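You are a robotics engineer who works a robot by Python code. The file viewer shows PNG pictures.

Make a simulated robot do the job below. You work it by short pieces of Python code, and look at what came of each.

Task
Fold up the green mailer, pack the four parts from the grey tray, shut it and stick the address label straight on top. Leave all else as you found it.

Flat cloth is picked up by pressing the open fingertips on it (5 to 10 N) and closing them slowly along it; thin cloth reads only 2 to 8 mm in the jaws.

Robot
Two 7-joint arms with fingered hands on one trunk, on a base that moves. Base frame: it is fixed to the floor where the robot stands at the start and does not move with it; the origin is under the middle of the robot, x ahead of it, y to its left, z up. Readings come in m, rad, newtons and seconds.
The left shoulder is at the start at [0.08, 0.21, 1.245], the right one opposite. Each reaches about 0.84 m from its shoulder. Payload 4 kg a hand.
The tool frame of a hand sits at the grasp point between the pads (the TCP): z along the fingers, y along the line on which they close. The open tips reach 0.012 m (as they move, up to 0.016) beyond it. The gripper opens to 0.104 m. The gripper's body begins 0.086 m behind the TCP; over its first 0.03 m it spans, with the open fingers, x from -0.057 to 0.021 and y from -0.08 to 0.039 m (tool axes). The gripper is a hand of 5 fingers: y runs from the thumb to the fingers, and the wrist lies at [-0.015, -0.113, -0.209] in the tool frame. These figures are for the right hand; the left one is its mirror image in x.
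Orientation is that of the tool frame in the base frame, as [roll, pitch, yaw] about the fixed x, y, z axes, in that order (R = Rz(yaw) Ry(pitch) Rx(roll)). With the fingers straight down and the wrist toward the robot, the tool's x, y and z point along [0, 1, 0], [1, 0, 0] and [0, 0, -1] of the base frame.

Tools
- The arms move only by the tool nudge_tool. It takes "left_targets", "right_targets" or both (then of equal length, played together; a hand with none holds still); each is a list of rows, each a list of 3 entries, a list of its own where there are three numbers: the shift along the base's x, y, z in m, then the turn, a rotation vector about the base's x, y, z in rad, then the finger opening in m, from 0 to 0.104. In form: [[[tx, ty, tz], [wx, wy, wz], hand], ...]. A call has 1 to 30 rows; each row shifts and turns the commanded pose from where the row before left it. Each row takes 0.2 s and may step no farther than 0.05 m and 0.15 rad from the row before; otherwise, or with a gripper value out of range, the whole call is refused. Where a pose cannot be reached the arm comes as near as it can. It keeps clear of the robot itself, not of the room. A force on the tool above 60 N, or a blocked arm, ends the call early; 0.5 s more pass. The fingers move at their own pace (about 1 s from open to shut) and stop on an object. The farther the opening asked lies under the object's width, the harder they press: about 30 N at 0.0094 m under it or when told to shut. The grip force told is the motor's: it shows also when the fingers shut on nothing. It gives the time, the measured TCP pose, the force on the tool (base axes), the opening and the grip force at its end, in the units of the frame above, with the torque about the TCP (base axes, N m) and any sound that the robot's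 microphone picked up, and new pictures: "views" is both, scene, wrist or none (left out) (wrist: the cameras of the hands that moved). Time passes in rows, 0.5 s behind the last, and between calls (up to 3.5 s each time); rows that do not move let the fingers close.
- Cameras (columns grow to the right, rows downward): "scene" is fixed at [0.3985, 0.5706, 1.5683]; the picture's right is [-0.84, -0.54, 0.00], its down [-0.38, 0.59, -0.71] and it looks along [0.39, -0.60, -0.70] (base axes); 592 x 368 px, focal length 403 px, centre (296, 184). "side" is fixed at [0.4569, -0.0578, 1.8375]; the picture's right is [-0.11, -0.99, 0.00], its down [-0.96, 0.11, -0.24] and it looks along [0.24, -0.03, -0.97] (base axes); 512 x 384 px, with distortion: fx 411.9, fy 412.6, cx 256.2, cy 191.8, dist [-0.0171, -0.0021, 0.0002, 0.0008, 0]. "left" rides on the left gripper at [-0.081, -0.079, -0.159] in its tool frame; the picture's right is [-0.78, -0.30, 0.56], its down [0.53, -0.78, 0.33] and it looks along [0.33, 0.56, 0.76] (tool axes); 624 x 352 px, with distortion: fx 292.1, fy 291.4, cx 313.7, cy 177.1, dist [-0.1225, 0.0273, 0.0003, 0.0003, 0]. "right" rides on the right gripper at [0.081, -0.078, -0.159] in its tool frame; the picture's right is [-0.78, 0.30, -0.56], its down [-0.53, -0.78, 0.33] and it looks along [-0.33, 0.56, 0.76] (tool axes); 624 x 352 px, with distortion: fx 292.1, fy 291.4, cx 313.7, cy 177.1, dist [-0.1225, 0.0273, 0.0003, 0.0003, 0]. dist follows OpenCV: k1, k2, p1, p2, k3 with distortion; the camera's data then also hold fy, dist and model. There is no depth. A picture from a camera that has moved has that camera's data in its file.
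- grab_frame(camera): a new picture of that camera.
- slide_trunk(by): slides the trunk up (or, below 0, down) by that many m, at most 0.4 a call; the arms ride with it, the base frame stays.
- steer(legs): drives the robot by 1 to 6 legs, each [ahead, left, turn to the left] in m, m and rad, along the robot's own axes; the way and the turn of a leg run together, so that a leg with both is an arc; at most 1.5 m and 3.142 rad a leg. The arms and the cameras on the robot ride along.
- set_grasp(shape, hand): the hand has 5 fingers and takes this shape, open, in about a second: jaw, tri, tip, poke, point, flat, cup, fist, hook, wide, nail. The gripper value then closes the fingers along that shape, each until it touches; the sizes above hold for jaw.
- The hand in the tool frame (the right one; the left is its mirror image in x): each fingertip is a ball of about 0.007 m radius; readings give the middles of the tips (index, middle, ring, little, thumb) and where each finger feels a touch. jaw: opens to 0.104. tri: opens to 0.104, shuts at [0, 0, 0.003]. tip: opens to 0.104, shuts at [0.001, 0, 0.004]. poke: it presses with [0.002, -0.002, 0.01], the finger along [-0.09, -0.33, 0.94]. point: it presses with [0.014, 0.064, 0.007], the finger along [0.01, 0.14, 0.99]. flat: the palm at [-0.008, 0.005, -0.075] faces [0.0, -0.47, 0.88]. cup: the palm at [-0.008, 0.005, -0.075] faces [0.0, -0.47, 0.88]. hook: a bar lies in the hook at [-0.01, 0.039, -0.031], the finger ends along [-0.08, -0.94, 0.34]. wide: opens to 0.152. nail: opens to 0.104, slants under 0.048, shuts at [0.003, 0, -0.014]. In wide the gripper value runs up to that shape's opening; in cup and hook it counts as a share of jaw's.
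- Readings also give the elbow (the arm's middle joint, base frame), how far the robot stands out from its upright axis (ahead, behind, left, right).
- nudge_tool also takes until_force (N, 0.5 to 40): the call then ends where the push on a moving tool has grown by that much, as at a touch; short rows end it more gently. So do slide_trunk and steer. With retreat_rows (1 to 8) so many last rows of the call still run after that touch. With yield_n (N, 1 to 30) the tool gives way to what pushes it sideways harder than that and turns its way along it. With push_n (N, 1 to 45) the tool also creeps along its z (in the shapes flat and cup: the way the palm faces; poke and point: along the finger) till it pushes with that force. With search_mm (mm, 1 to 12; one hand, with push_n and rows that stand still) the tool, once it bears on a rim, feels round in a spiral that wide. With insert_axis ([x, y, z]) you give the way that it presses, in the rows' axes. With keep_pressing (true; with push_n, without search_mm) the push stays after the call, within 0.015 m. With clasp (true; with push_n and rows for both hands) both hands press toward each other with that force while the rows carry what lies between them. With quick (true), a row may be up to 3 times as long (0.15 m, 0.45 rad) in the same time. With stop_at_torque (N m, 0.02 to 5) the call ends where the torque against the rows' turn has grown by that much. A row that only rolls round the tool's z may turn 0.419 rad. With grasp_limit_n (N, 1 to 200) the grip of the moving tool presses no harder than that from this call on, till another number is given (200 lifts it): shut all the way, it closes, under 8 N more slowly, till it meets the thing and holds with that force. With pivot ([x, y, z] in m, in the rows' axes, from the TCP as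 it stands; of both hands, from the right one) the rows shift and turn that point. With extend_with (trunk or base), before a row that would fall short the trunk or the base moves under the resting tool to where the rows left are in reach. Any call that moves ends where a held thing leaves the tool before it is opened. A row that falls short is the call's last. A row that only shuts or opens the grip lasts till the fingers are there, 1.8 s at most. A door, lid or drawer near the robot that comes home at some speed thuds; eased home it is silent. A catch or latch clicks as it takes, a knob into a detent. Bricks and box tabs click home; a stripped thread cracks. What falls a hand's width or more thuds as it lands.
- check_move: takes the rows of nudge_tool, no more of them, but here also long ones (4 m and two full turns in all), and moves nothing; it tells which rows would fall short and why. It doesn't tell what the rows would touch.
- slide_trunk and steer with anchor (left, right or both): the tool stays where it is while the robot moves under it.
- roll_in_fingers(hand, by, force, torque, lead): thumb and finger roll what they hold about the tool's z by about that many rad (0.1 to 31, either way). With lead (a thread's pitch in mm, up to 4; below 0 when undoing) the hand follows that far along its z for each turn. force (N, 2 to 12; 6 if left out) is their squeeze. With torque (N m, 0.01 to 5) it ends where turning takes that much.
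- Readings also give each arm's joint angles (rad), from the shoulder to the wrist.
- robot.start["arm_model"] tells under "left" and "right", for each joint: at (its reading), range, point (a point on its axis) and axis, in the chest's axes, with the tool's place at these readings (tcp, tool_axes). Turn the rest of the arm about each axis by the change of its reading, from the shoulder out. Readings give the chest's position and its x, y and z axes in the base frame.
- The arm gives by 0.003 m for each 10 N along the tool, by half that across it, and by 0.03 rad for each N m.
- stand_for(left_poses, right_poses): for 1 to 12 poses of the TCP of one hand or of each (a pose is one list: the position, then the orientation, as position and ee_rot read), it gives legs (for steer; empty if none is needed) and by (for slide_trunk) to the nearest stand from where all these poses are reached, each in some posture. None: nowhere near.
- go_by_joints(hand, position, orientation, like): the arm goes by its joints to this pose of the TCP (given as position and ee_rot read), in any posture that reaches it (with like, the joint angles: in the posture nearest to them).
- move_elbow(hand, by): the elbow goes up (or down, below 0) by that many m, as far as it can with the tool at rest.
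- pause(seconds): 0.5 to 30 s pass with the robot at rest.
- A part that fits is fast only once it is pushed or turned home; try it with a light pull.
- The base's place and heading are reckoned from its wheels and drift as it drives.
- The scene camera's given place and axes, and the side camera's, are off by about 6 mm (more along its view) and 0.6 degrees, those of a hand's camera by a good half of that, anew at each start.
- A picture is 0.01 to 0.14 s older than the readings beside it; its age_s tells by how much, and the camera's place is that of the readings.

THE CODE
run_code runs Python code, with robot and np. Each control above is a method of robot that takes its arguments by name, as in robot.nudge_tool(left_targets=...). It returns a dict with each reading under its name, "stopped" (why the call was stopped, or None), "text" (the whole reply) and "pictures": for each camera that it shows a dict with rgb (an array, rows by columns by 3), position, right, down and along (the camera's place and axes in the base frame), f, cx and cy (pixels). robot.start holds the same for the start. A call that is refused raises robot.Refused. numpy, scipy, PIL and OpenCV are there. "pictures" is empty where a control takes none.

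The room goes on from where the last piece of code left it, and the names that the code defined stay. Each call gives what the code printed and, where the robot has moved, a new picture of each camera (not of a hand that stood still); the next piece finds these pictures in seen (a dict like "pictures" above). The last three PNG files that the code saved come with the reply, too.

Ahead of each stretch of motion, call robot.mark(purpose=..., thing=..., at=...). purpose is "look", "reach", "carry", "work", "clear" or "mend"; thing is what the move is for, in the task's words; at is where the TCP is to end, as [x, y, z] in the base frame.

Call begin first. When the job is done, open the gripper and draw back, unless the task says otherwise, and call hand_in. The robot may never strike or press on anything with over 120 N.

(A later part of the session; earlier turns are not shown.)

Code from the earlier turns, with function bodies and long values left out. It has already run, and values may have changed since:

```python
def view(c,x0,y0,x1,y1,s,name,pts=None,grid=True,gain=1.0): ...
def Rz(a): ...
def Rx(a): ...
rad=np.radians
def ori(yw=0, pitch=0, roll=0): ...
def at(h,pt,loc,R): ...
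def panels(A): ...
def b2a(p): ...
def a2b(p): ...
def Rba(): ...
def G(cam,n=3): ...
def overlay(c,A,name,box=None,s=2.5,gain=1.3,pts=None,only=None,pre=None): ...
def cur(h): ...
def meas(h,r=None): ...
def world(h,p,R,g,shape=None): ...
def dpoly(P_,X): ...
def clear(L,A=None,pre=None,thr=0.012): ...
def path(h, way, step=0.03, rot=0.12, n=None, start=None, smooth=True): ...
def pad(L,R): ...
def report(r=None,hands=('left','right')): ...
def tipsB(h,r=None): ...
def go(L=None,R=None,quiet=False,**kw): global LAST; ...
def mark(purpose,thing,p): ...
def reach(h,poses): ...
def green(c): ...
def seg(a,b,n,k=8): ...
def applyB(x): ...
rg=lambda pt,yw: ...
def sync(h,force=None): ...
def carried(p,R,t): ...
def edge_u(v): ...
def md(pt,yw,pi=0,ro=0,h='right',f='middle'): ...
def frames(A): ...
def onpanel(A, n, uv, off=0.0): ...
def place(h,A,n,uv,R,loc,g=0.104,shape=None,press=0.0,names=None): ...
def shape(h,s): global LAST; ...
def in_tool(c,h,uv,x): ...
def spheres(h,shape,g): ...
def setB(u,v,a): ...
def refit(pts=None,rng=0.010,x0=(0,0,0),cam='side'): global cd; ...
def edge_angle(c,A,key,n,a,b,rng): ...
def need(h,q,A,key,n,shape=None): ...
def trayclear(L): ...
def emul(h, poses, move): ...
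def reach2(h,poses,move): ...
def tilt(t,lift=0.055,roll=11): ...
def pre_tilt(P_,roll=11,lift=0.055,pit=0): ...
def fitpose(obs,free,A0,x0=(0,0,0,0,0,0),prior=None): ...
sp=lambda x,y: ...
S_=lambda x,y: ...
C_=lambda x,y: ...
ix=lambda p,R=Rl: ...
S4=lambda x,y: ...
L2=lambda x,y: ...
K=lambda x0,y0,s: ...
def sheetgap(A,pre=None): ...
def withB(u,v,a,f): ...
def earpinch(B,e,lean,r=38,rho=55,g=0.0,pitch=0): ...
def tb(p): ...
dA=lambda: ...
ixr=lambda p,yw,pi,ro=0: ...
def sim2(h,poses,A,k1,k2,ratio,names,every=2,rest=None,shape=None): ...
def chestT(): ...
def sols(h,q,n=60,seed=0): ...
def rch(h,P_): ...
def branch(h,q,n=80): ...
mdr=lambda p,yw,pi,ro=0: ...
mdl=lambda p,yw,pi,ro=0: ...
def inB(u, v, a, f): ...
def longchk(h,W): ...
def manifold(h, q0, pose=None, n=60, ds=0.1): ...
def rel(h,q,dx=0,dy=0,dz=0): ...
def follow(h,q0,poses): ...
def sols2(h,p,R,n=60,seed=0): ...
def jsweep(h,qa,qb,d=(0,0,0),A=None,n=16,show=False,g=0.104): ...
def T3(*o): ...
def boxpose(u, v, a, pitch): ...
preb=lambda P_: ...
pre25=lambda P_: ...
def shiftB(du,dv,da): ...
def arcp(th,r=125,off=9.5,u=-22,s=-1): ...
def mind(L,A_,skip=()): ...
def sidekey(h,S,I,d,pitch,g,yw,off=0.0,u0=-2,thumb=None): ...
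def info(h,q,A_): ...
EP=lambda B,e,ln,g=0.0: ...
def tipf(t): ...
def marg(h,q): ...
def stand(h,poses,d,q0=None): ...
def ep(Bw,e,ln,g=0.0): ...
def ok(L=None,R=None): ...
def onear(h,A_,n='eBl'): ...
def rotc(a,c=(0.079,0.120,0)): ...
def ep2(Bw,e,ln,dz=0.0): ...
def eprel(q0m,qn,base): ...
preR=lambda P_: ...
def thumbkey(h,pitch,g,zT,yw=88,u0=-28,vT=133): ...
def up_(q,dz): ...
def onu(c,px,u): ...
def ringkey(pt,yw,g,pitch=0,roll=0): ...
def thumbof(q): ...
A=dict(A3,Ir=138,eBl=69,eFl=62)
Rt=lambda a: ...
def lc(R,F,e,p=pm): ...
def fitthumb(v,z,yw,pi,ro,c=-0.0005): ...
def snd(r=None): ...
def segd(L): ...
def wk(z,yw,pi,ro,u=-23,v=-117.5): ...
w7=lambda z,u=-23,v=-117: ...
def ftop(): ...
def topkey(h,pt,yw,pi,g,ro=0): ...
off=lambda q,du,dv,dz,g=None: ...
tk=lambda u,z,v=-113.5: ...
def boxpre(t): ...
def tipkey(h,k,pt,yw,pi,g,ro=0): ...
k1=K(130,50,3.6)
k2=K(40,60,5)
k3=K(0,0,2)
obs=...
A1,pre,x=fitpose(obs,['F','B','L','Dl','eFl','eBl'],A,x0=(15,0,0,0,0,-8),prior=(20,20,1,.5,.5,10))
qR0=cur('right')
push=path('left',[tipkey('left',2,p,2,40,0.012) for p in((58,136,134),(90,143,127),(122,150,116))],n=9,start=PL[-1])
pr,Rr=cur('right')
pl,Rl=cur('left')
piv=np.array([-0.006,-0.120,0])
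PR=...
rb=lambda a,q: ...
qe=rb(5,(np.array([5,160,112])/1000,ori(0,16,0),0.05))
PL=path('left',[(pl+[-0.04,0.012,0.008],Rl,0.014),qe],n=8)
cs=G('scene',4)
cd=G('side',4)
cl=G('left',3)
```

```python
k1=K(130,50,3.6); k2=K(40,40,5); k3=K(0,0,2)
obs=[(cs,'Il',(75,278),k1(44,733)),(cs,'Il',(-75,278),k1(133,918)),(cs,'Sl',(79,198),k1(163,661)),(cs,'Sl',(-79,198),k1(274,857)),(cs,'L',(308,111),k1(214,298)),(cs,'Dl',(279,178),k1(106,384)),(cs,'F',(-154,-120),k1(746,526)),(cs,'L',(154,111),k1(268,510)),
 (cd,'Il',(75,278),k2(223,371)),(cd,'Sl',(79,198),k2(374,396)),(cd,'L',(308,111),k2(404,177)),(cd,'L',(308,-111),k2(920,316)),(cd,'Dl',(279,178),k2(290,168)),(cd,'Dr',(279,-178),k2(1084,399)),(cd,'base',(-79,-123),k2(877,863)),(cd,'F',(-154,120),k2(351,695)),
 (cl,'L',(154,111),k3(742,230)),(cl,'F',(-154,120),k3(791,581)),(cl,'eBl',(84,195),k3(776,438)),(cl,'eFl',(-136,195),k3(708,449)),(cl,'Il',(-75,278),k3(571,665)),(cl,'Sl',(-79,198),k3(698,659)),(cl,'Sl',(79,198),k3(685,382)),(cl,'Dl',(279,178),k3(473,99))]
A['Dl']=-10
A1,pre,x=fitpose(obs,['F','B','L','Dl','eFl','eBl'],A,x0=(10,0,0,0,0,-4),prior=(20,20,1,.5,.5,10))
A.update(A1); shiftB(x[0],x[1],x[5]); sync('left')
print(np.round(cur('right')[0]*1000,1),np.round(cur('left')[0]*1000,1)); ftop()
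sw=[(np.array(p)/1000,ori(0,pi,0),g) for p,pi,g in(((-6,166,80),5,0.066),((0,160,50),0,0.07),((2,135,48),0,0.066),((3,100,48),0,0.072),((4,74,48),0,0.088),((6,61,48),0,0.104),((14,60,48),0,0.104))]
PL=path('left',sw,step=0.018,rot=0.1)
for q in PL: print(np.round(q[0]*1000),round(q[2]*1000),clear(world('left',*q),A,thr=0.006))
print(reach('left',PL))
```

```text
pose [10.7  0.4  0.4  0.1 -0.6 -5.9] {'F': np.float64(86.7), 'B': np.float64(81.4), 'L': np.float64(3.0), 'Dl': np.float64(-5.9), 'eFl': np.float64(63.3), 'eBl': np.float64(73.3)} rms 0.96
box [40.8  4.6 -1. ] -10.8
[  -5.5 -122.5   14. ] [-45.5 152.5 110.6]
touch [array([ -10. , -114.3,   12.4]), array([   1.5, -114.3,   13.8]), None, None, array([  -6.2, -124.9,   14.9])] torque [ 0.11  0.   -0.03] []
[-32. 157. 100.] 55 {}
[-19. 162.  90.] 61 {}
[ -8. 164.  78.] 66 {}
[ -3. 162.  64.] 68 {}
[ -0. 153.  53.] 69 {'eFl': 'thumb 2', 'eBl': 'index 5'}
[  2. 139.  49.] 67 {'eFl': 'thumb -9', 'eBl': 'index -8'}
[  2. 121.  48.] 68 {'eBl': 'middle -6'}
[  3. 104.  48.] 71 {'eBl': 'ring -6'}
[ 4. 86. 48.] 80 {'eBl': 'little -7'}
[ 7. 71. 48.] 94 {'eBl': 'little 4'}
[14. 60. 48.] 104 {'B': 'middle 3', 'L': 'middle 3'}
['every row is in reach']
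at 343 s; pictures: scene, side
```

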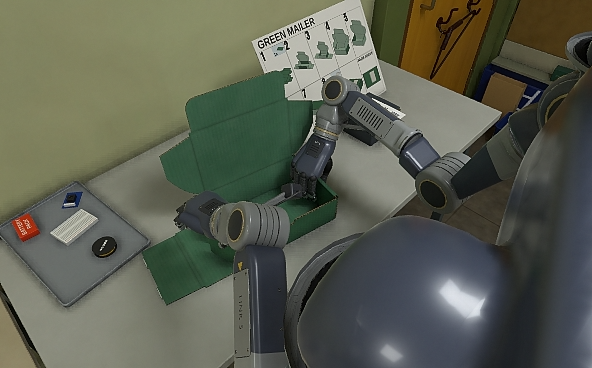

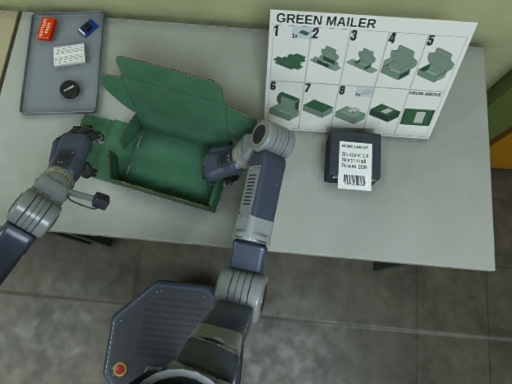

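```python
sw=[(np.array(p)/1000,ori(0,pi,0),g) for p,pi,g in(((-6,168,80),5,0.066),((0,163,50),0,0.07),((1,135,48),0,0.066),((2,100,48),0,0.072),((3,76,48),0,0.086),((3,62,48),0,0.104))]
PL=path('left',sw,step=0.015,rot=0.1)
qs=(np.array([3,60,48])/1000,ori(0,0,0),0.104)
PL+=[qs]+[rb(a,qs) for a in(1.5,4,7,9.5,11,11)]
pr,Rr=cur('right'); PR=[(np.array([pr[0],pr[1],0.0165]),Rr,0.0)]
ok(L=PL); print(len(PL))
mark('work','green mailer: crease the left ears inward',PL[-1][0])
r=go(L=PL,R=PR); ftop()
cs=G('scene',4); cd=G('side',4); cr=G('right',3)
overlay(cd,A,'b.png',(40,40,280,230),5,1.5,only=['base']); view(cr,0,0,624,352,2,'c.png',gain=1.5)
```

```text
20
t 347.2 stopped None {'left_touch': [[-0.0105, 0.0648, 0.0077], None, None, None, [-0.0061, -0.0631, 0.001]], 'right_touch': [[0.0041, 0.0083, 0.0036], [-0.0098, 0.0058, 0.0023], [-0.0254, 0.0014, -0.0025], None, [0.002, -0.0022, 0.0007]]}
  left p [-32.8  56.9  48.7] err [-1.3 -1.5  0.7] 0.2deg F [-0.   0.1  0.3] gap 0.0897 grip 0.0 elbow z 0.19
  right p [  -4.  -122.8   15.5] err [ 1.6 -0.3 -1. ] 0.4deg F [-0.8 -0.8  0.3] gap 0.0056 grip 29.8 elbow z 0.18
touch [array([ -10.8, -116.4,   12.1]), array([   3.2, -114. ,   12.8]), array([  19.5, -112.9,   17. ]), None, array([  -5.1, -125.5,   14.8])] torque [ 0.1  -0.02  0.06] []
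at 353 s; pictures: scene, left, side, b.png, c.png
```

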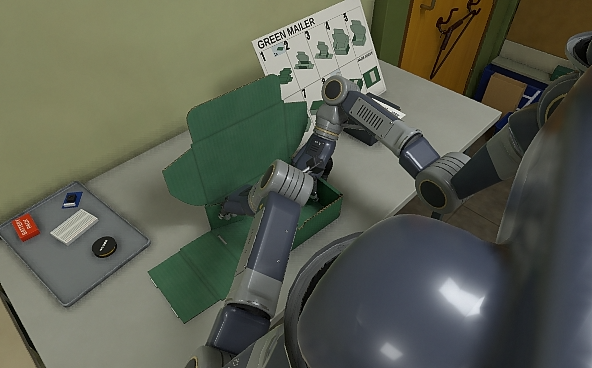

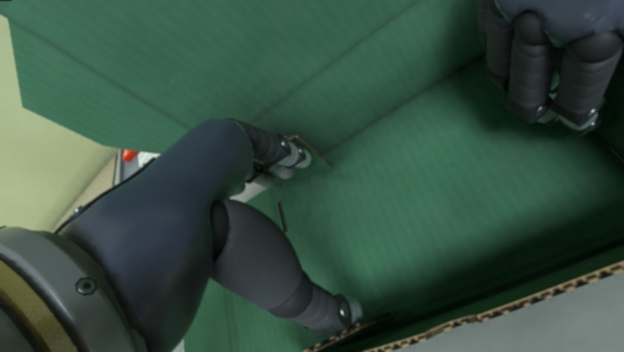

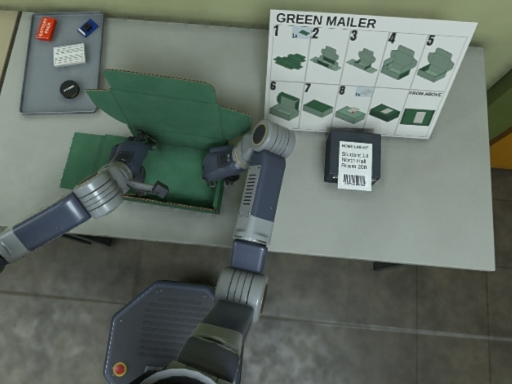

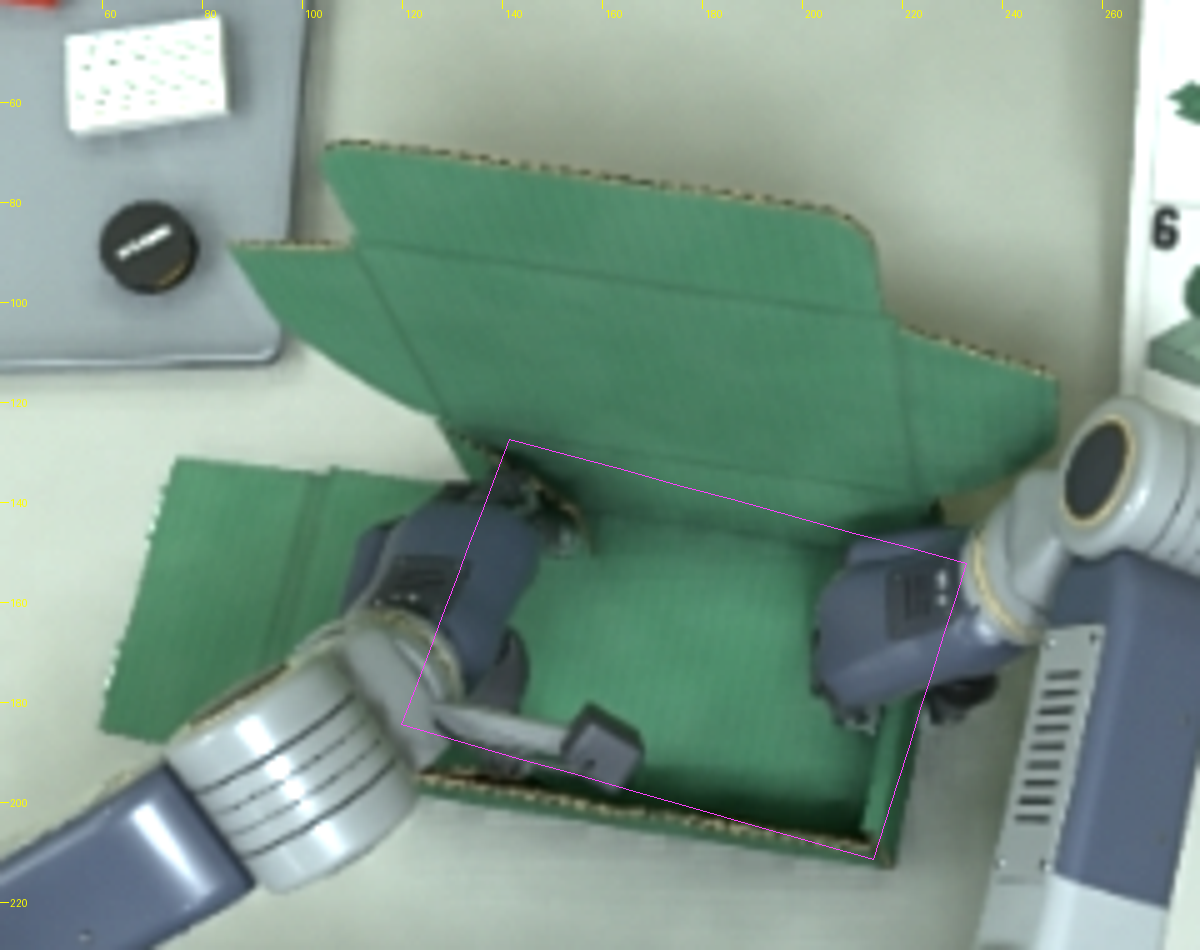

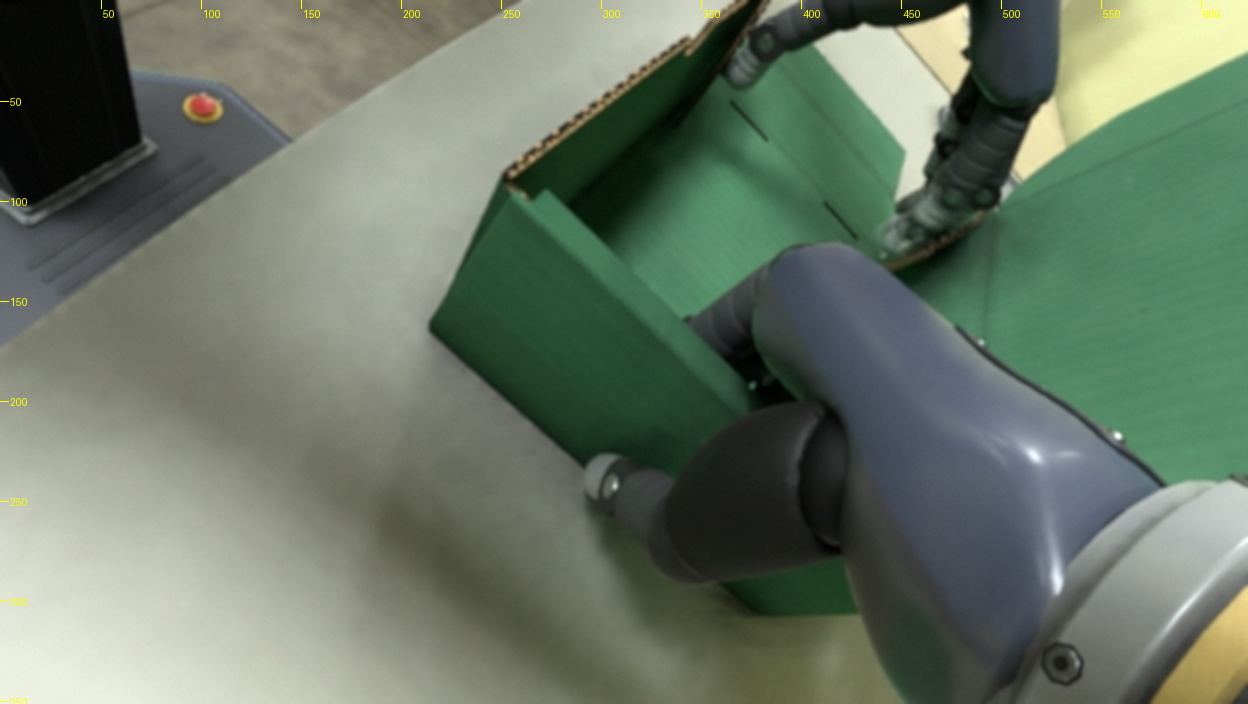

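```python
cl=G('left',4); cr=G('right',4); cd=G('side',4); cs=G('scene',3)
LAST=robot.pause(seconds=0.5); report()
k2=K(40,40,5); k3=K(0,0,2)
obs=[(cd,'Il',(75,278),k2(177,457)),(cd,'Il',(-75,278),k2(101,731)),(cd,'Sl',(79,198),k2(332,466)),(cd,'L',(308,111),k2(352,234)),(cd,'L',(308,-111),k2(897,315)),(cd,'Dl',(279,178),k2(229,245)),(cd,'Dr',(279,-178),k2(1057,378)),(cd,'base',(-79,-123),k2(893,869)),
 (cr,'F',(-154,-120),k3(507,178)),(cr,'Il',(75,278),k3(906,151)),(cr,'base',(-79,-124),k3(429,326)),(cr,'eFl',(-84,195),k3(673,128)),(cl,'eFl',(-84,195),(391,315)),(cl,'eBl',(84,195),(333,168)),(cl,'eBl',(136,195),(298,135))]
A.update(eFl=160,eBl=160)
A1,pre,x=fitpose(obs,['F','B','L','Dl','eFl','eBl'],A,x0=(-17,0,0,0,0,8),prior=(20,20,1,.5,.5,10))
A.update(A1); shiftB(x[0],x[1],x[5])
overlay(cl,A,'c.png',None,2,1.6,only=['eFl','eBl','F','B','base']); print(np.round(tipsB('left')*1000),np.round(cur('left')[0]*1000,1))
```

```text
t 363.8 stopped None {'left_mean force': [0.81, 0.16, -0.15], 'left_touch': [[-0.0106, 0.0672, 0.0054], None, None, None, [-0.005, -0.0627, 0.0011]], 'right_mean force': [-1.47, 0.07, 1.27], 'right_touch': [[0.0012, 0.0081, 0.0046], [-0.0095, 0.0043, 0.0037], [-0.0259, 0.0007, -0.0012], None, [0.0014, -0.0014, 0.0011]]}
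  left p [-32.6  57.4  48.6] err [-1.1 -1.   0.6] 0.1deg F [0.4 1.6 0. ] gap 0.0935 grip 0.1 elbow z 0.19
  right p [  -4.1 -122.7   15.3] err [ 1.4 -0.1 -1.2] 0.3deg F [-1.8 -0.8  1.4] gap 0.0059 grip 30.4 elbow z 0.18
pose [-17.6  -1.    1.5   0.    1.1   7. ] {'F': np.float64(85.1), 'B': np.float64(83.2), 'L': np.float64(1.9), 'Dl': np.float64(-4.5), 'eFl': np.float64(171.5), 'eBl': np.float64(159.6)} rms 0.81
box [23.3  6.8 -1. ] -3.8
[[ 51.  57.  46.]
 [ 49.  75.  45.]
 [ 50.  92.  48.]
 [ 46. 107.  67.]
 [-62.  54.  46.]] [-6.6 60.7 48. ]
at 364 s; pictures: scene, side, c.png
```

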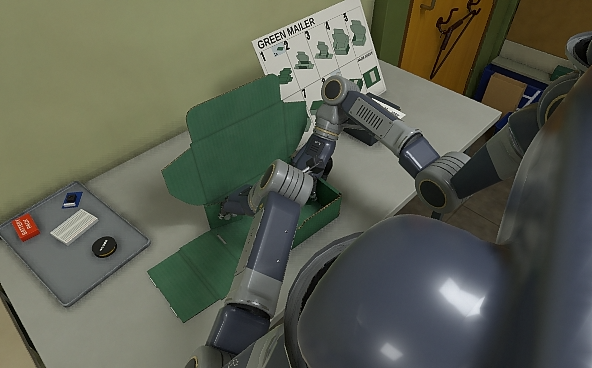

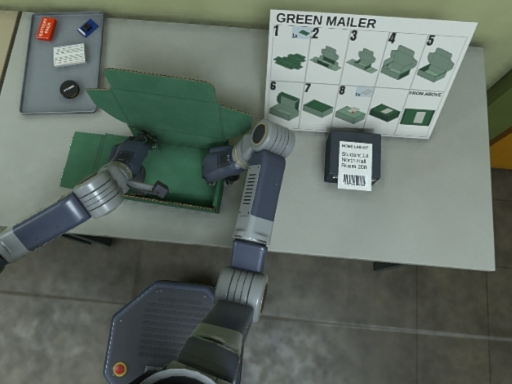

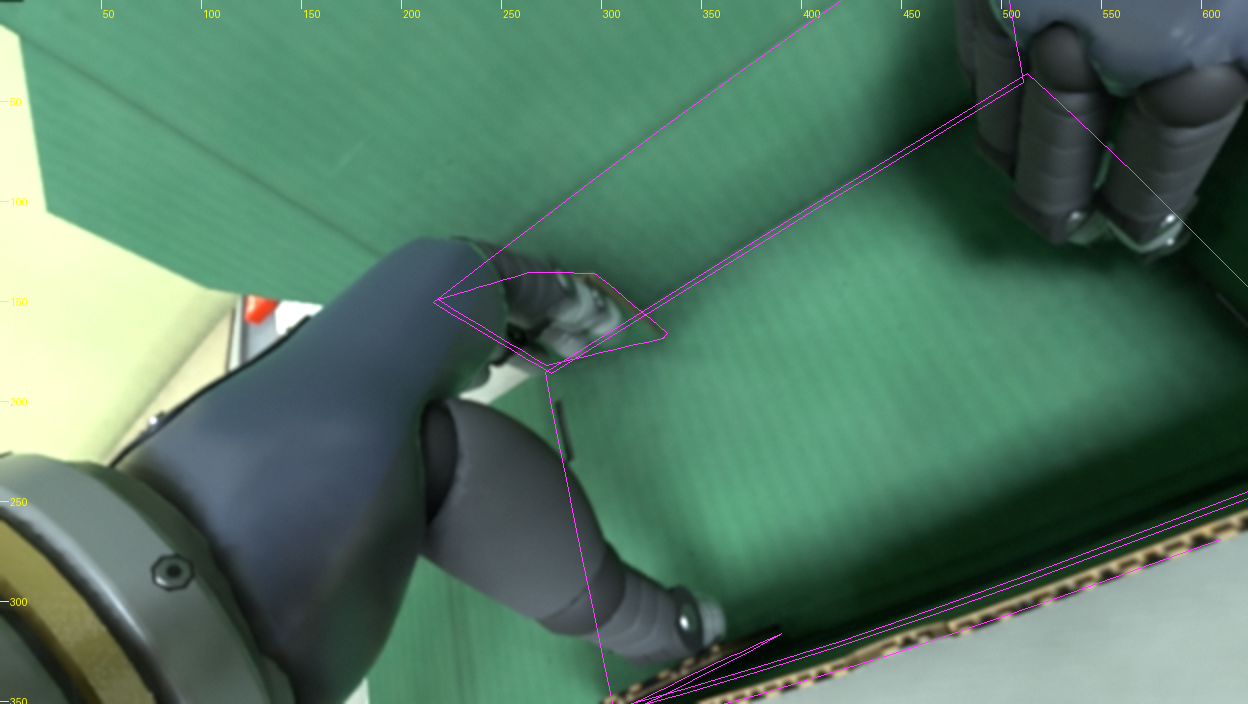

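```python
def sidekey2(h,S,I,d,pitch,g,yw,off=0.0,u0=-5):
    s=-1 if h=='right' else 1; n='r' if s<0 else 'l'
    A_={'S'+n:S,'I'+n:I}; PP=panels(A_); R=ori(-s*yw,pitch,0); loc=np.array([0.0,0.007+g/2,0.004])
    for o in np.arange(0.09,0.0,-0.0005):
        p=at(h,onpanel(A_,'I'+n,(0,s*(0.206+d/1000)),o),loc,R); p[0]=u0/1000
        L=world(h,p,R,g,'jaw'); F=L[L[:,4]<4]
        if (dpoly(PP['I'+n],F[:,:3])-F[:,3]).min()<0.0025: break
    return (p+(onpanel(A_,'I'+n,(0,0),off)-onpanel(A_,'I'+n,(0,0),0)),R,g)
pv=np.array([0,-0.120,0.015])
def lifted(h_,al):
    R=Rx(rad(al)); f=lambda P_:(P_-pv)@R.T+pv+[0,0,h_/1000]
    return f,(lambda q:(f(q[0]),R@q[1],q[2]))
A.update(eFl=87,eBl=85)
keys=[]
for S,I,d,pi,g,h_,al,off_ in((0,0,112,55,0.02,35,14,0.014),(0,0,42,55,0.02,35,14,0.012),(0,0,42,55,0.02,35,14,0),(22,2,42,46,0.035,14,6,0),(46,5,50,35,0.06,0,0,0),(70,15,52,42,0.06,0,0,0),(90,30,52,52,0.06,0,0,0)):
    f,fq=lifted(h_,al); q=sidekey2('left',S,I,min(d,50),pi,g,85,off_)
    if d>50 and S==0: q=(q[0]+[0,(d-50)/1000,0],q[1],q[2])
    q=fq(q); keys.append(q); A_=dict(A,Sl=S,Il=I)
    L=world('left',*q); print(S,np.round(q[0]*1000),'lowest %.0f'%((L[:,2]-L[:,3]).min()*1000),clear(L,A_,pre=f,thr=0.012))
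tkeys=[thumbkey('left',pi,g,zT,86,-5) for pi,g,zT in((52,.06,70),(43,.06,57),(32,.06,45),(21,.056,39),(10,.044,34),(3,.028,28),(0,.012,23))]
for q in tkeys: print(info('left',q,dict(A,Sl=90,Il=0))[0])
print(stand('left',keys+tkeys,(0,0,0))[0])
qRh=(cur('right')[0],cur('right')[1],0.0); print(stand('right',[qRh,lifted(35,14)[1](qRh),lifted(35,24)[1](qRh)],(0,0,0))[0], clear(world('right',*lifted(35,24)[1](qRh)),thr=0.06))
```

```text
0 [ -5. 342.  60.] lowest 36 {}
0 [ -5. 274.  44.] lowest 20 {}
0 [ -5. 271.  55.] lowest 32 {'Il': 'middle 2'}
22 [ -5. 279.  42.] lowest 14 {'Il': 'middle 2'}
46 [ -5. 263.  64.] lowest 30 {'Il': 'middle 2'}
70 [ -5. 193. 104.] lowest 67 {'Il': 'index 2'}
90 [ -5. 129. 102.] lowest 60 {'Il': 'index 2'}
tcp [ -4. 112. 102.] g 60 tip [ 86. 128.] th [133.  70.]
tcp [ -3. 107.  85.] g 60 tip [ 78. 107.] th [133.  57.]
tcp [ -3. 102.  68.] g 60 tip [69. 84.] th [133.  45.]
tcp [ -3. 101.  55.] g 56 tip [67. 64.] th [133.  39.]
tcp [ -3. 104.  42.] g 44 tip [75. 43.] th [133.  34.]
tcp [ -3. 111.  32.] g 28 tip [90. 29.] th [133.  28.]
tcp [ -4. 119.  26.] g 12 tip [106.  22.] th [133.  23.]
[(np.float64(-0.012), 0), (np.float64(0.03), 4), (np.float64(0.14), 4), (np.float64(0.02), 4), (np.float64(0.37), 4), (np.float64(0.54), 6), (np.float64(0.55), 6), (np.float64(0.56), 5), (np.float64(0.65), 4), (np.float64(0.75), 4), (np.float64(0.83), 4), (np.float64(0.88), 4), (np.float64(0.89), 4), (np.float64(0.89), 4)]
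[(np.float64(0.65), 6), (np.float64(0.69), 6), (np.float64(0.6), 6)] {'table': 'thumb 38'}
at 364 s; pictures: none, as the robot has not moved
```

```python
def mkkeys(H=55,AL=14):
    keys=[]
    for S,I,d,pi,g,h_,al,off_,yw in((0,0,105,52,0.02,H,AL,0.012,60),(0,0,42,52,0.02,H,AL,0.010,62),(0,0,42,52,0.02,H,AL,0,62),(22,2,42,44,0.035,H*.45,AL*.45,0,66),(46,5,50,35,0.06,0,0,0,74),(70,15,52,42,0.06,0,0,0,82),(90,30,52,52,0.06,0,0,0,86)):
        f,fq=lifted(h_,al); q=sidekey2('left',S,I,min(d,42) if S==0 else d,pi,g,yw,off_,u0=-8)
        if d>50 and S==0: q=(q[0]+[-0.015,(d-42)/1000,0],q[1],q[2])
        q=fq(q); keys.append(q); A_=dict(A,Sl=S,Il=I)
        L=world('left',*q); print(S,np.round(q[0]*1000),'lowest %.0f'%((L[:,2]-L[:,3]).min()*1000),clear(L,A_,pre=f,thr=0.014))
    return keys
keys=mkkeys()
print(stand('left',keys+tkeys,(0,0,0))[0])
pl,Rl=cur('left')
ex=[(pl+[0.002,0.022,0.002],Rl,0.085),(np.array([-3,115,56])/1000,Rl,0.066),(np.array([-3,150,82])/1000,ori(-6,4,0),0.055),(np.array([-12,235,125])/1000,ori(-30,18,0),0.035),(np.array([-25,335,125])/1000,ori(-52,32,0),0.02),(keys[0][0]+[-0.005,0.015,0.0],keys[0][1],0.02)]
PL=path('left',ex,step=0.03,rot=0.12)
n=len(PL); ts=np.clip((np.arange(1,n+1)-(n-6))/8,0,1); ts=np.r_[ts,1,1]; ts=(1-np.cos(np.pi*np.clip((np.arange(1,n+3)-(n-5))/7,0,1)))/2
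PL+=[PL[-1]]*2
PR=[lifted(55*t,14*t)[1](qRh) for t in ts]
for t,q in zip(ts,PL): print(round(t,2),np.round(q[0]*1000),clear(world('left',*q),A,pre=lifted(55*t,14*t)[0],thr=0.015))
print(reach('left',PL),reach('right',PR))
```

```text
0 [-23. 335.  77.] lowest 54 {}
0 [ -8. 273.  64.] lowest 41 {'Il': 'middle 12'}
0 [ -8. 271.  74.] lowest 51 {'Il': 'middle 2'}
22 [ -8. 278.  56.] lowest 28 {'Il': 'middle 2'}
46 [ -8. 261.  65.] lowest 32 {'Il': 'middle 2'}
70 [ -8. 193. 106.] lowest 69 {'Il': 'index 2'}
90 [ -8. 128. 104.] lowest 62 {'Il': 'index 2'}
[(np.float64(0.61), 1), (np.float64(0.71), 1), (np.float64(0.69), 1), (np.float64(0.7), 4), (np.float64(0.65), 4), (np.float64(0.7), 4), (np.float64(0.57), 4), (np.float64(0.57), 4), (np.float64(0.65), 4), (np.float64(0.75), 4), (np.float64(0.83), 4), (np.float64(0.88), 4), (np.float64(0.89), 4), (np.float64(0.89), 4)]
0.0 [-5. 85. 51.] {'eBl': 'ring -3'}
0.0 [ -3. 110.  58.] {'eFl': 'thumb 4', 'eBl': 'middle -6'}
0.0 [ -3. 133.  70.] {'eFl': 'thumb 4', 'eBl': 'index -4'}
0.0 [ -4. 155.  83.] {}
0.0 [ -6. 175.  95.] {}
0.0 [ -8. 195. 105.] {}
0.0 [-10. 216. 115.] {}
0.0 [-12. 237. 123.] {}
0.0 [-15. 262. 125.] {}
0.05 [-19. 287. 125.] {}
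0.19 [-22. 312. 124.] {}
0.39 [-25. 332. 118.] {}
0.61 [-27. 343. 100.] {}
0.81 [-28. 350.  77.] {}
0.95 [-28. 350.  77.] {}
1.0 [-28. 350.  77.] {}
['every row is in reach'] ['every row is in reach']
at 367 s; pictures: scene, side
```

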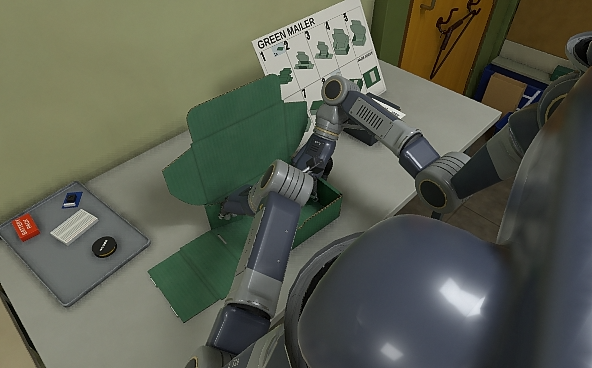

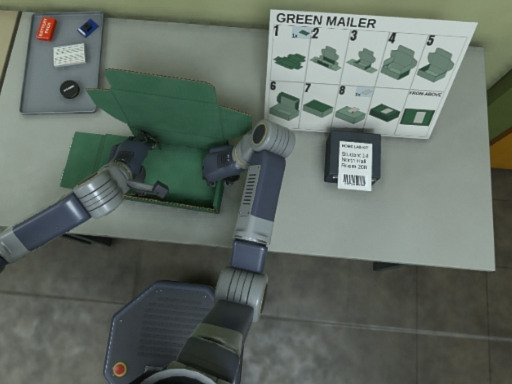

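```python
mark('reach','green mailer: underside of the left side panel',PL[-1][0])
r=go(L=PL,R=PR); ftop()
cs=G('scene',2); cd=G('side',2); cl=G('left',2)
f=lifted(55,14)[0]
overlay(cs,A,'a.png',(110,30,380,340),3.4,1.5,pre=f); overlay(cd,A,'b.png',(20,40,280,230),4.6,1.5,pre=f); overlay(cl,A,'c.png',None,2,1.5,pre=f)
```

```text
t 372.4 stopped None {'right_touch': [[0.006, 0.0092, 0.0038], [-0.0089, 0.0047, 0.0015], [-0.0247, 0.0005, -0.0014], None, [0.0029, -0.002, 0.0015]]}
  left p [-29.7 348.   76.8] err [-1.7 -1.5 -0.5] 0.1deg F [ 0.8  0.  -0.2] gap 0.0216 grip 0.1 elbow z 0.22
  right p [  -3.6 -122.1   70.9] err [-0.8  0.2 -0.1] 0.2deg F [ 0.4 -0.4 -0.7] gap 0.0051 grip 29.6 elbow z 0.19
touch [array([ -11.6, -113.8,   69.3]), array([   4. , -115.3,   70.7]), array([  20.4, -116.5,   72.7]), None, array([  -6. , -124.3,   68.9])] torque [-0.09  0.04  0.  ] []
at 372 s; pictures: scene, right, left, side, a.png, b.png, c.png
```

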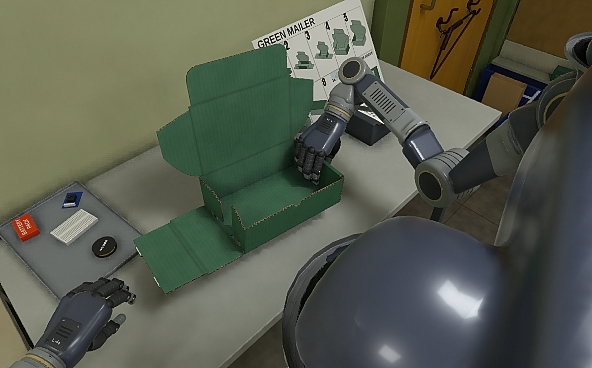

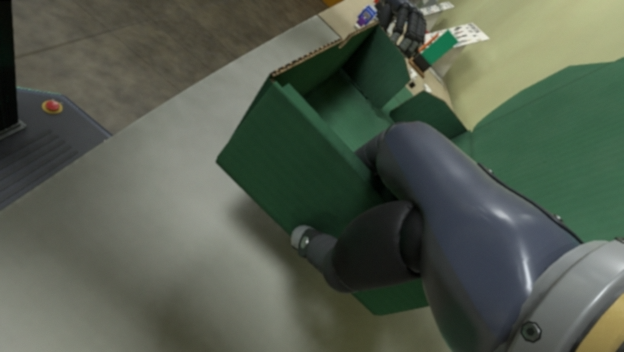

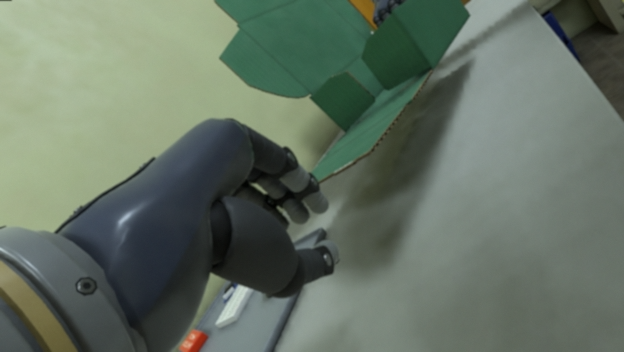

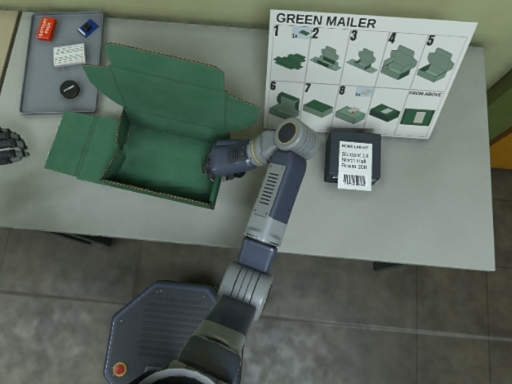

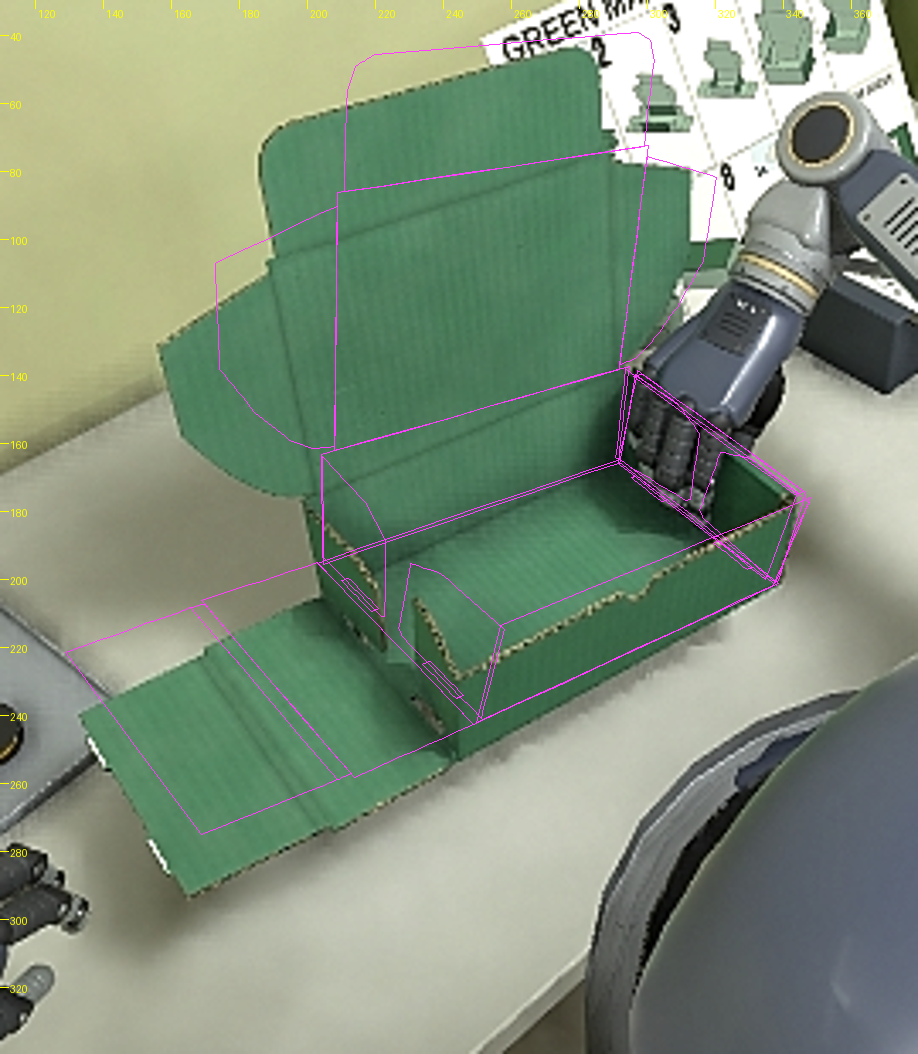

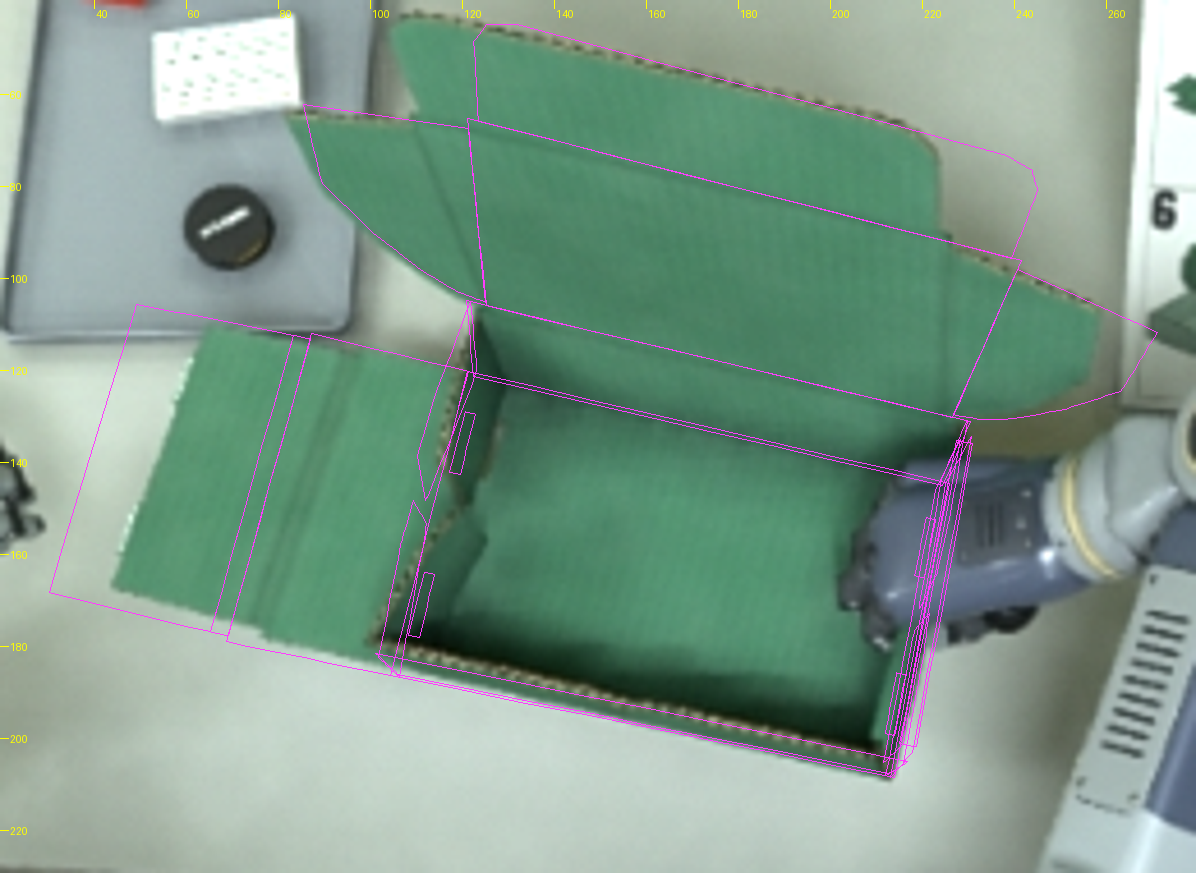

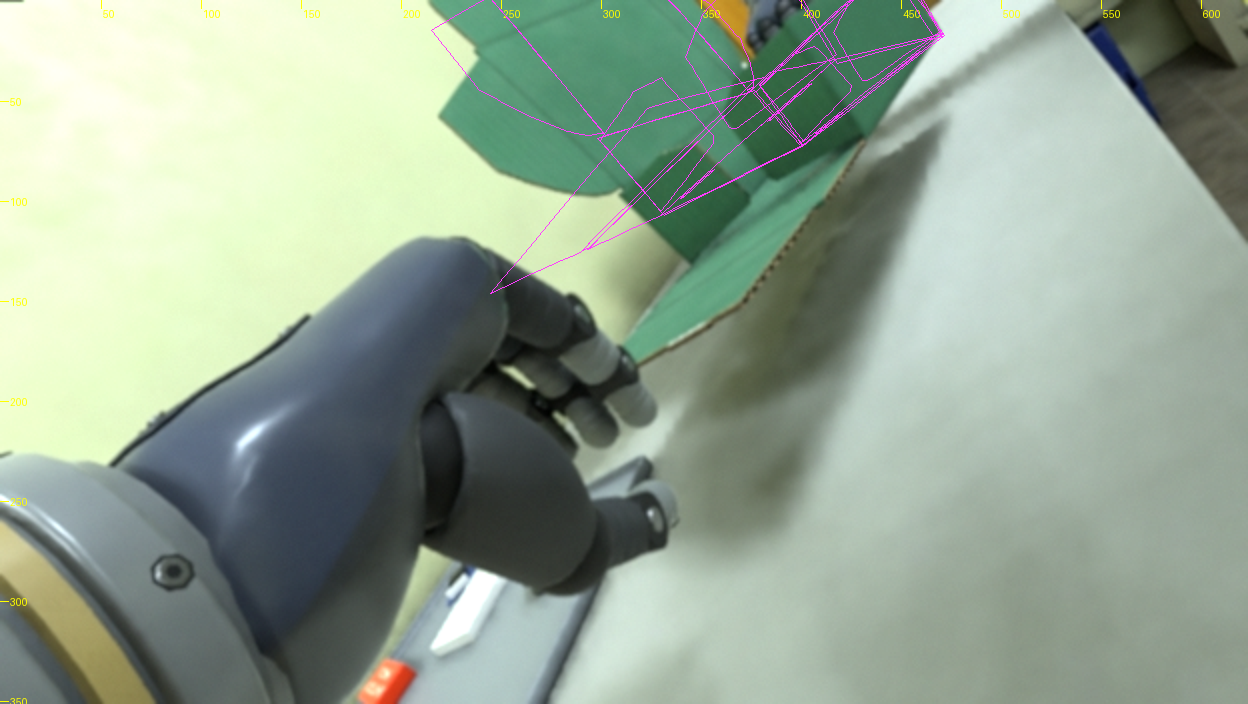

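```python
cs=G('scene',2); cd=G('side',2); cl=G('left',2)
k1=K(110,30,3.4); k2=K(20,40,4.6); k3=K(0,0,2)
obs=[(cs,'Il',(75,278),k1(79,716)),(cs,'Il',(-75,278),k1(189,897)),(cs,'Sl',(79,198),k1(204,650)),(cs,'Sl',(-79,198),k1(334,831)),(cs,'L',(308,111),k1(267,261)),(cs,'Dl',(279,178),k1(157,347)),(cs,'F',(-154,-120),k1(796,495)),(cs,'F',(-154,120),k1(458,676)),(cs,'base',(-79,123),k1(459,761)),(cs,'base',(-79,-123),k1(783,585)),(cs,'eFl',(-136,195),k1(417,599)),
 (cd,'Il',(75,278),k2(207,325)),(cd,'Il',(-75,278),k2(111,588)),(cd,'Sl',(-79,198),k2(262,637)),(cd,'L',(308,111),k2(410,115)),(cd,'L',(308,-111),k2(951,233)),(cd,'Dl',(279,178),k2(286,112)),(cd,'base',(-79,-123),k2(893,778)),(cd,'F',(-154,120),k2(372,640)),(cd,'eFl',(-84,195),k2(487,535)),
 (cl,'Sl',(-79,198),k3(745,303)),(cl,'base',(-79,123),k3(866,137)),(cl,'base',(-79,-123),k3(941,30)),(cl,'eFl',(-84,195),k3(770,181)),(cl,'eBl',(84,195),k3(751,198)),(cl,'Dl',(279,178),k3(439,117)),(cl,'base',(79,123),k3(692,263))]
A1,pre,x=fitpose(obs,['F','B','L','Dl','eFl','eBl','Sl','Il'],A,x0=(0,0,60,2,0,-2),prior=(20,20,20,10,10,10))
overlay(cl,A1,'c.png',(200,0,500,250),4,1.5,pre=pre); overlay(cs,A1,'a.png',(110,130,300,340),5,1.5,pre=pre)
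print(np.round(pre(panels(A1)['Il'])*1000))
```

```text
pose [ 5.8  0.3 65.6  3.6  1.  -3.3] {'F': np.float64(85.0), 'B': np.float64(84.6), 'L': np.float64(-0.9), 'Dl': np.float64(-5.2), 'eFl': np.float64(102.2), 'eBl': np.float64(92.3), 'Sl': np.float64(-1.3), 'Il': np.float64(3.2)} rms 7.59
[[-58. 210.  78.]
 [ 94. 201.  75.]
 [ 95. 273.  82.]
 [-51. 281.  85.]]
at 372 s; pictures: c.png, a.png
```

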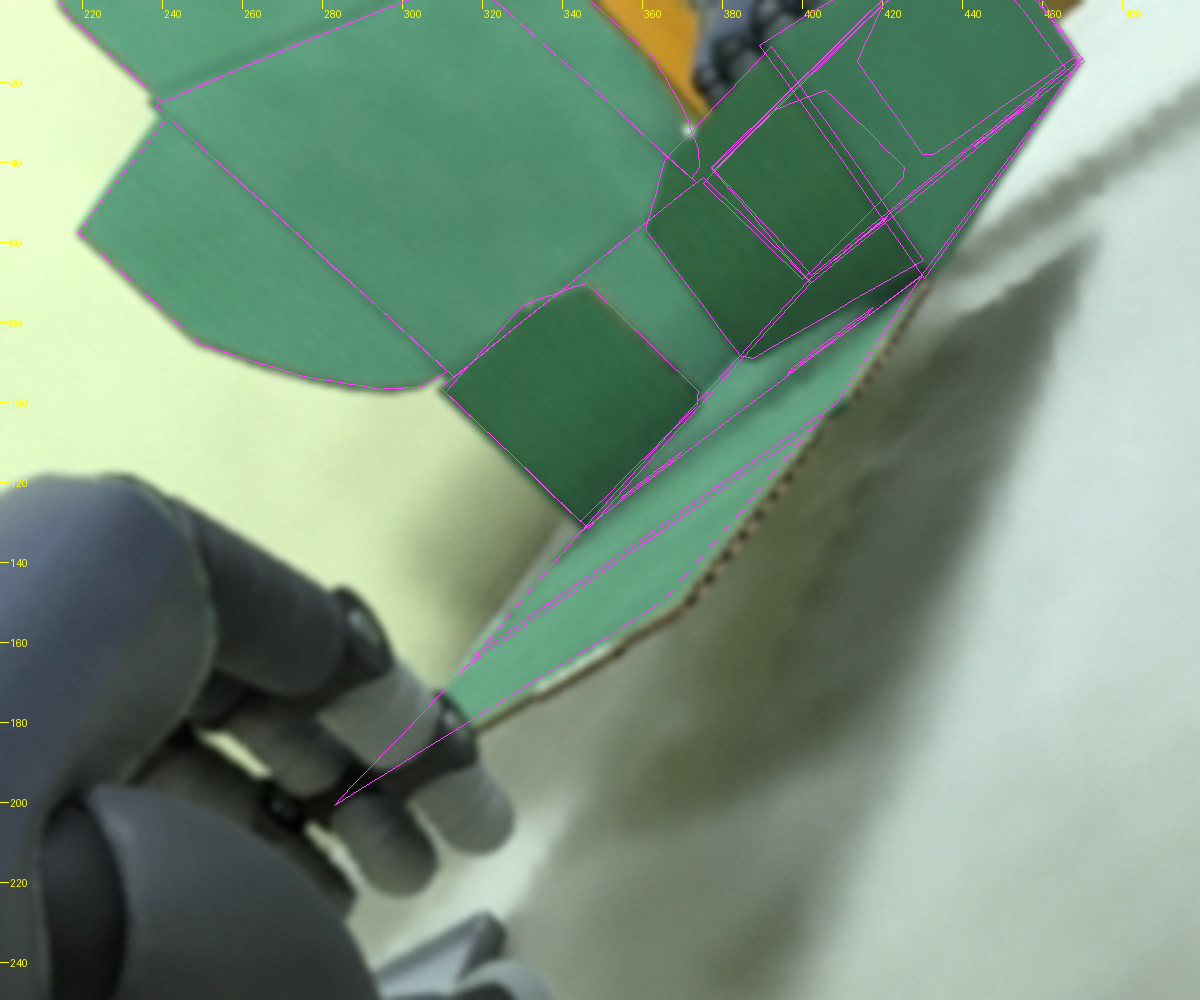

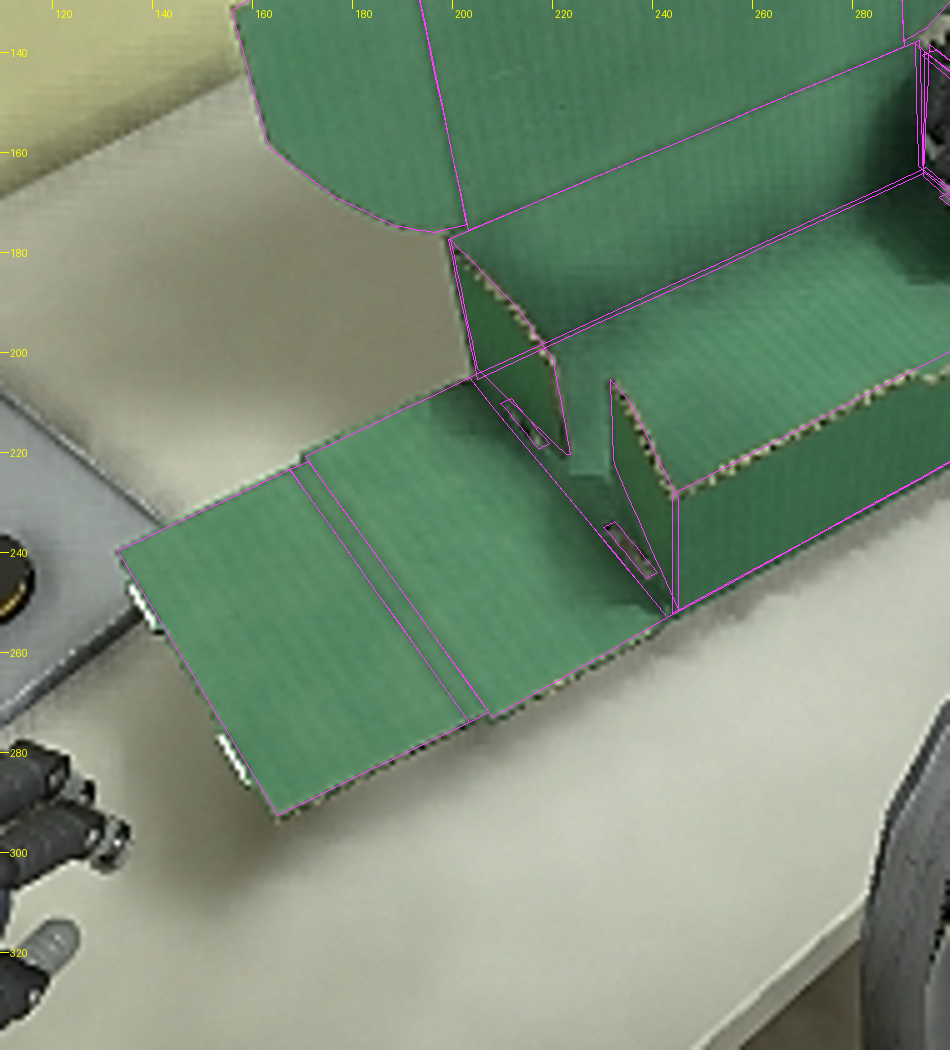

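```python
A.update(F=85,B=84,L=0,Dl=-5,eFl=102,eBl=92,Sl=0,Il=0)
qa=lifted(90,17)[1](qRh); qa=(b2a(qa[0]),Rba()@qa[1]); qb=(b2a(qRh[0]),Rba()@qRh[1])
shiftB(5.8,0.3,-3.3); sync('left')
qa=(a2b(qa[0]),Rba().T@qa[1],0.0); qRh=(a2b(qb[0]),Rba().T@qb[1],0.0); print(np.round(qRh[0]*1000))
keys=mkkeys(93,6)
PL=path('left',[keys[0]],n=4); PR=path('right',[qa],n=4)
ok(L=PL,R=PR)
mark('reach','green mailer: underside of the left side panel',keys[1][0])
r=go(L=PL,R=PR); ftop()
cs=G('scene',1); cl=G('left',1)
f=lifted(93,6)[0]
overlay(cs,A,'a.png',(80,30,380,340),3.4,1.5,pre=f); overlay(cl,A,'c.png',None,2,1.5,pre=f)
```

```text
box [29.1  6.7 -1. ] -7.1
[  -2. -123.   16.]
0 [-23. 331.  52.] lowest 27 {}
0 [ -8. 268.  47.] lowest 23 {'Il': 'middle 12'}
0 [ -8. 267.  57.] lowest 33 {'Il': 'middle 2'}
22 [ -8. 278.  48.] lowest 19 {'Il': 'middle 2'}
46 [ -8. 261.  65.] lowest 32 {'Il': 'middle 2'}
70 [ -8. 193. 106.] lowest 69 {'Il': 'index 2'}
90 [ -8. 128. 104.] lowest 62 {'Il': 'index 2'}
t 373.6 stopped None {'right_touch': [[0.0065, 0.0085, 0.0037], [-0.0093, 0.0048, 0.0033], [-0.0243, 0.0011, -0.002], None, [0.0034, -0.0016, 0.0021]]}
  left p [-22.8 332.5  52.4] err [0.2 1.3 0.4] 0.4deg F [ 0.2  0.7 -0.4] gap 0.0216 grip 0.0 elbow z 0.22
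  right p [  -1.8 -123.2  105.2] err [-0.2 -0.2 -0.7] 0.4deg F [0.5 0.1 0.2] gap 0.0051 grip 29.2 elbow z 0.19
touch [array([ -10.5, -116.1,  103.9]), array([   5.7, -115.3,  103.6]), array([  21.4, -116. ,  108. ]), None, array([  -4.7, -125. ,  102.6])] torque [-0.14  0.01  0.01] []
at 374 s; pictures: scene, right, left, side, a.png, c.png
```

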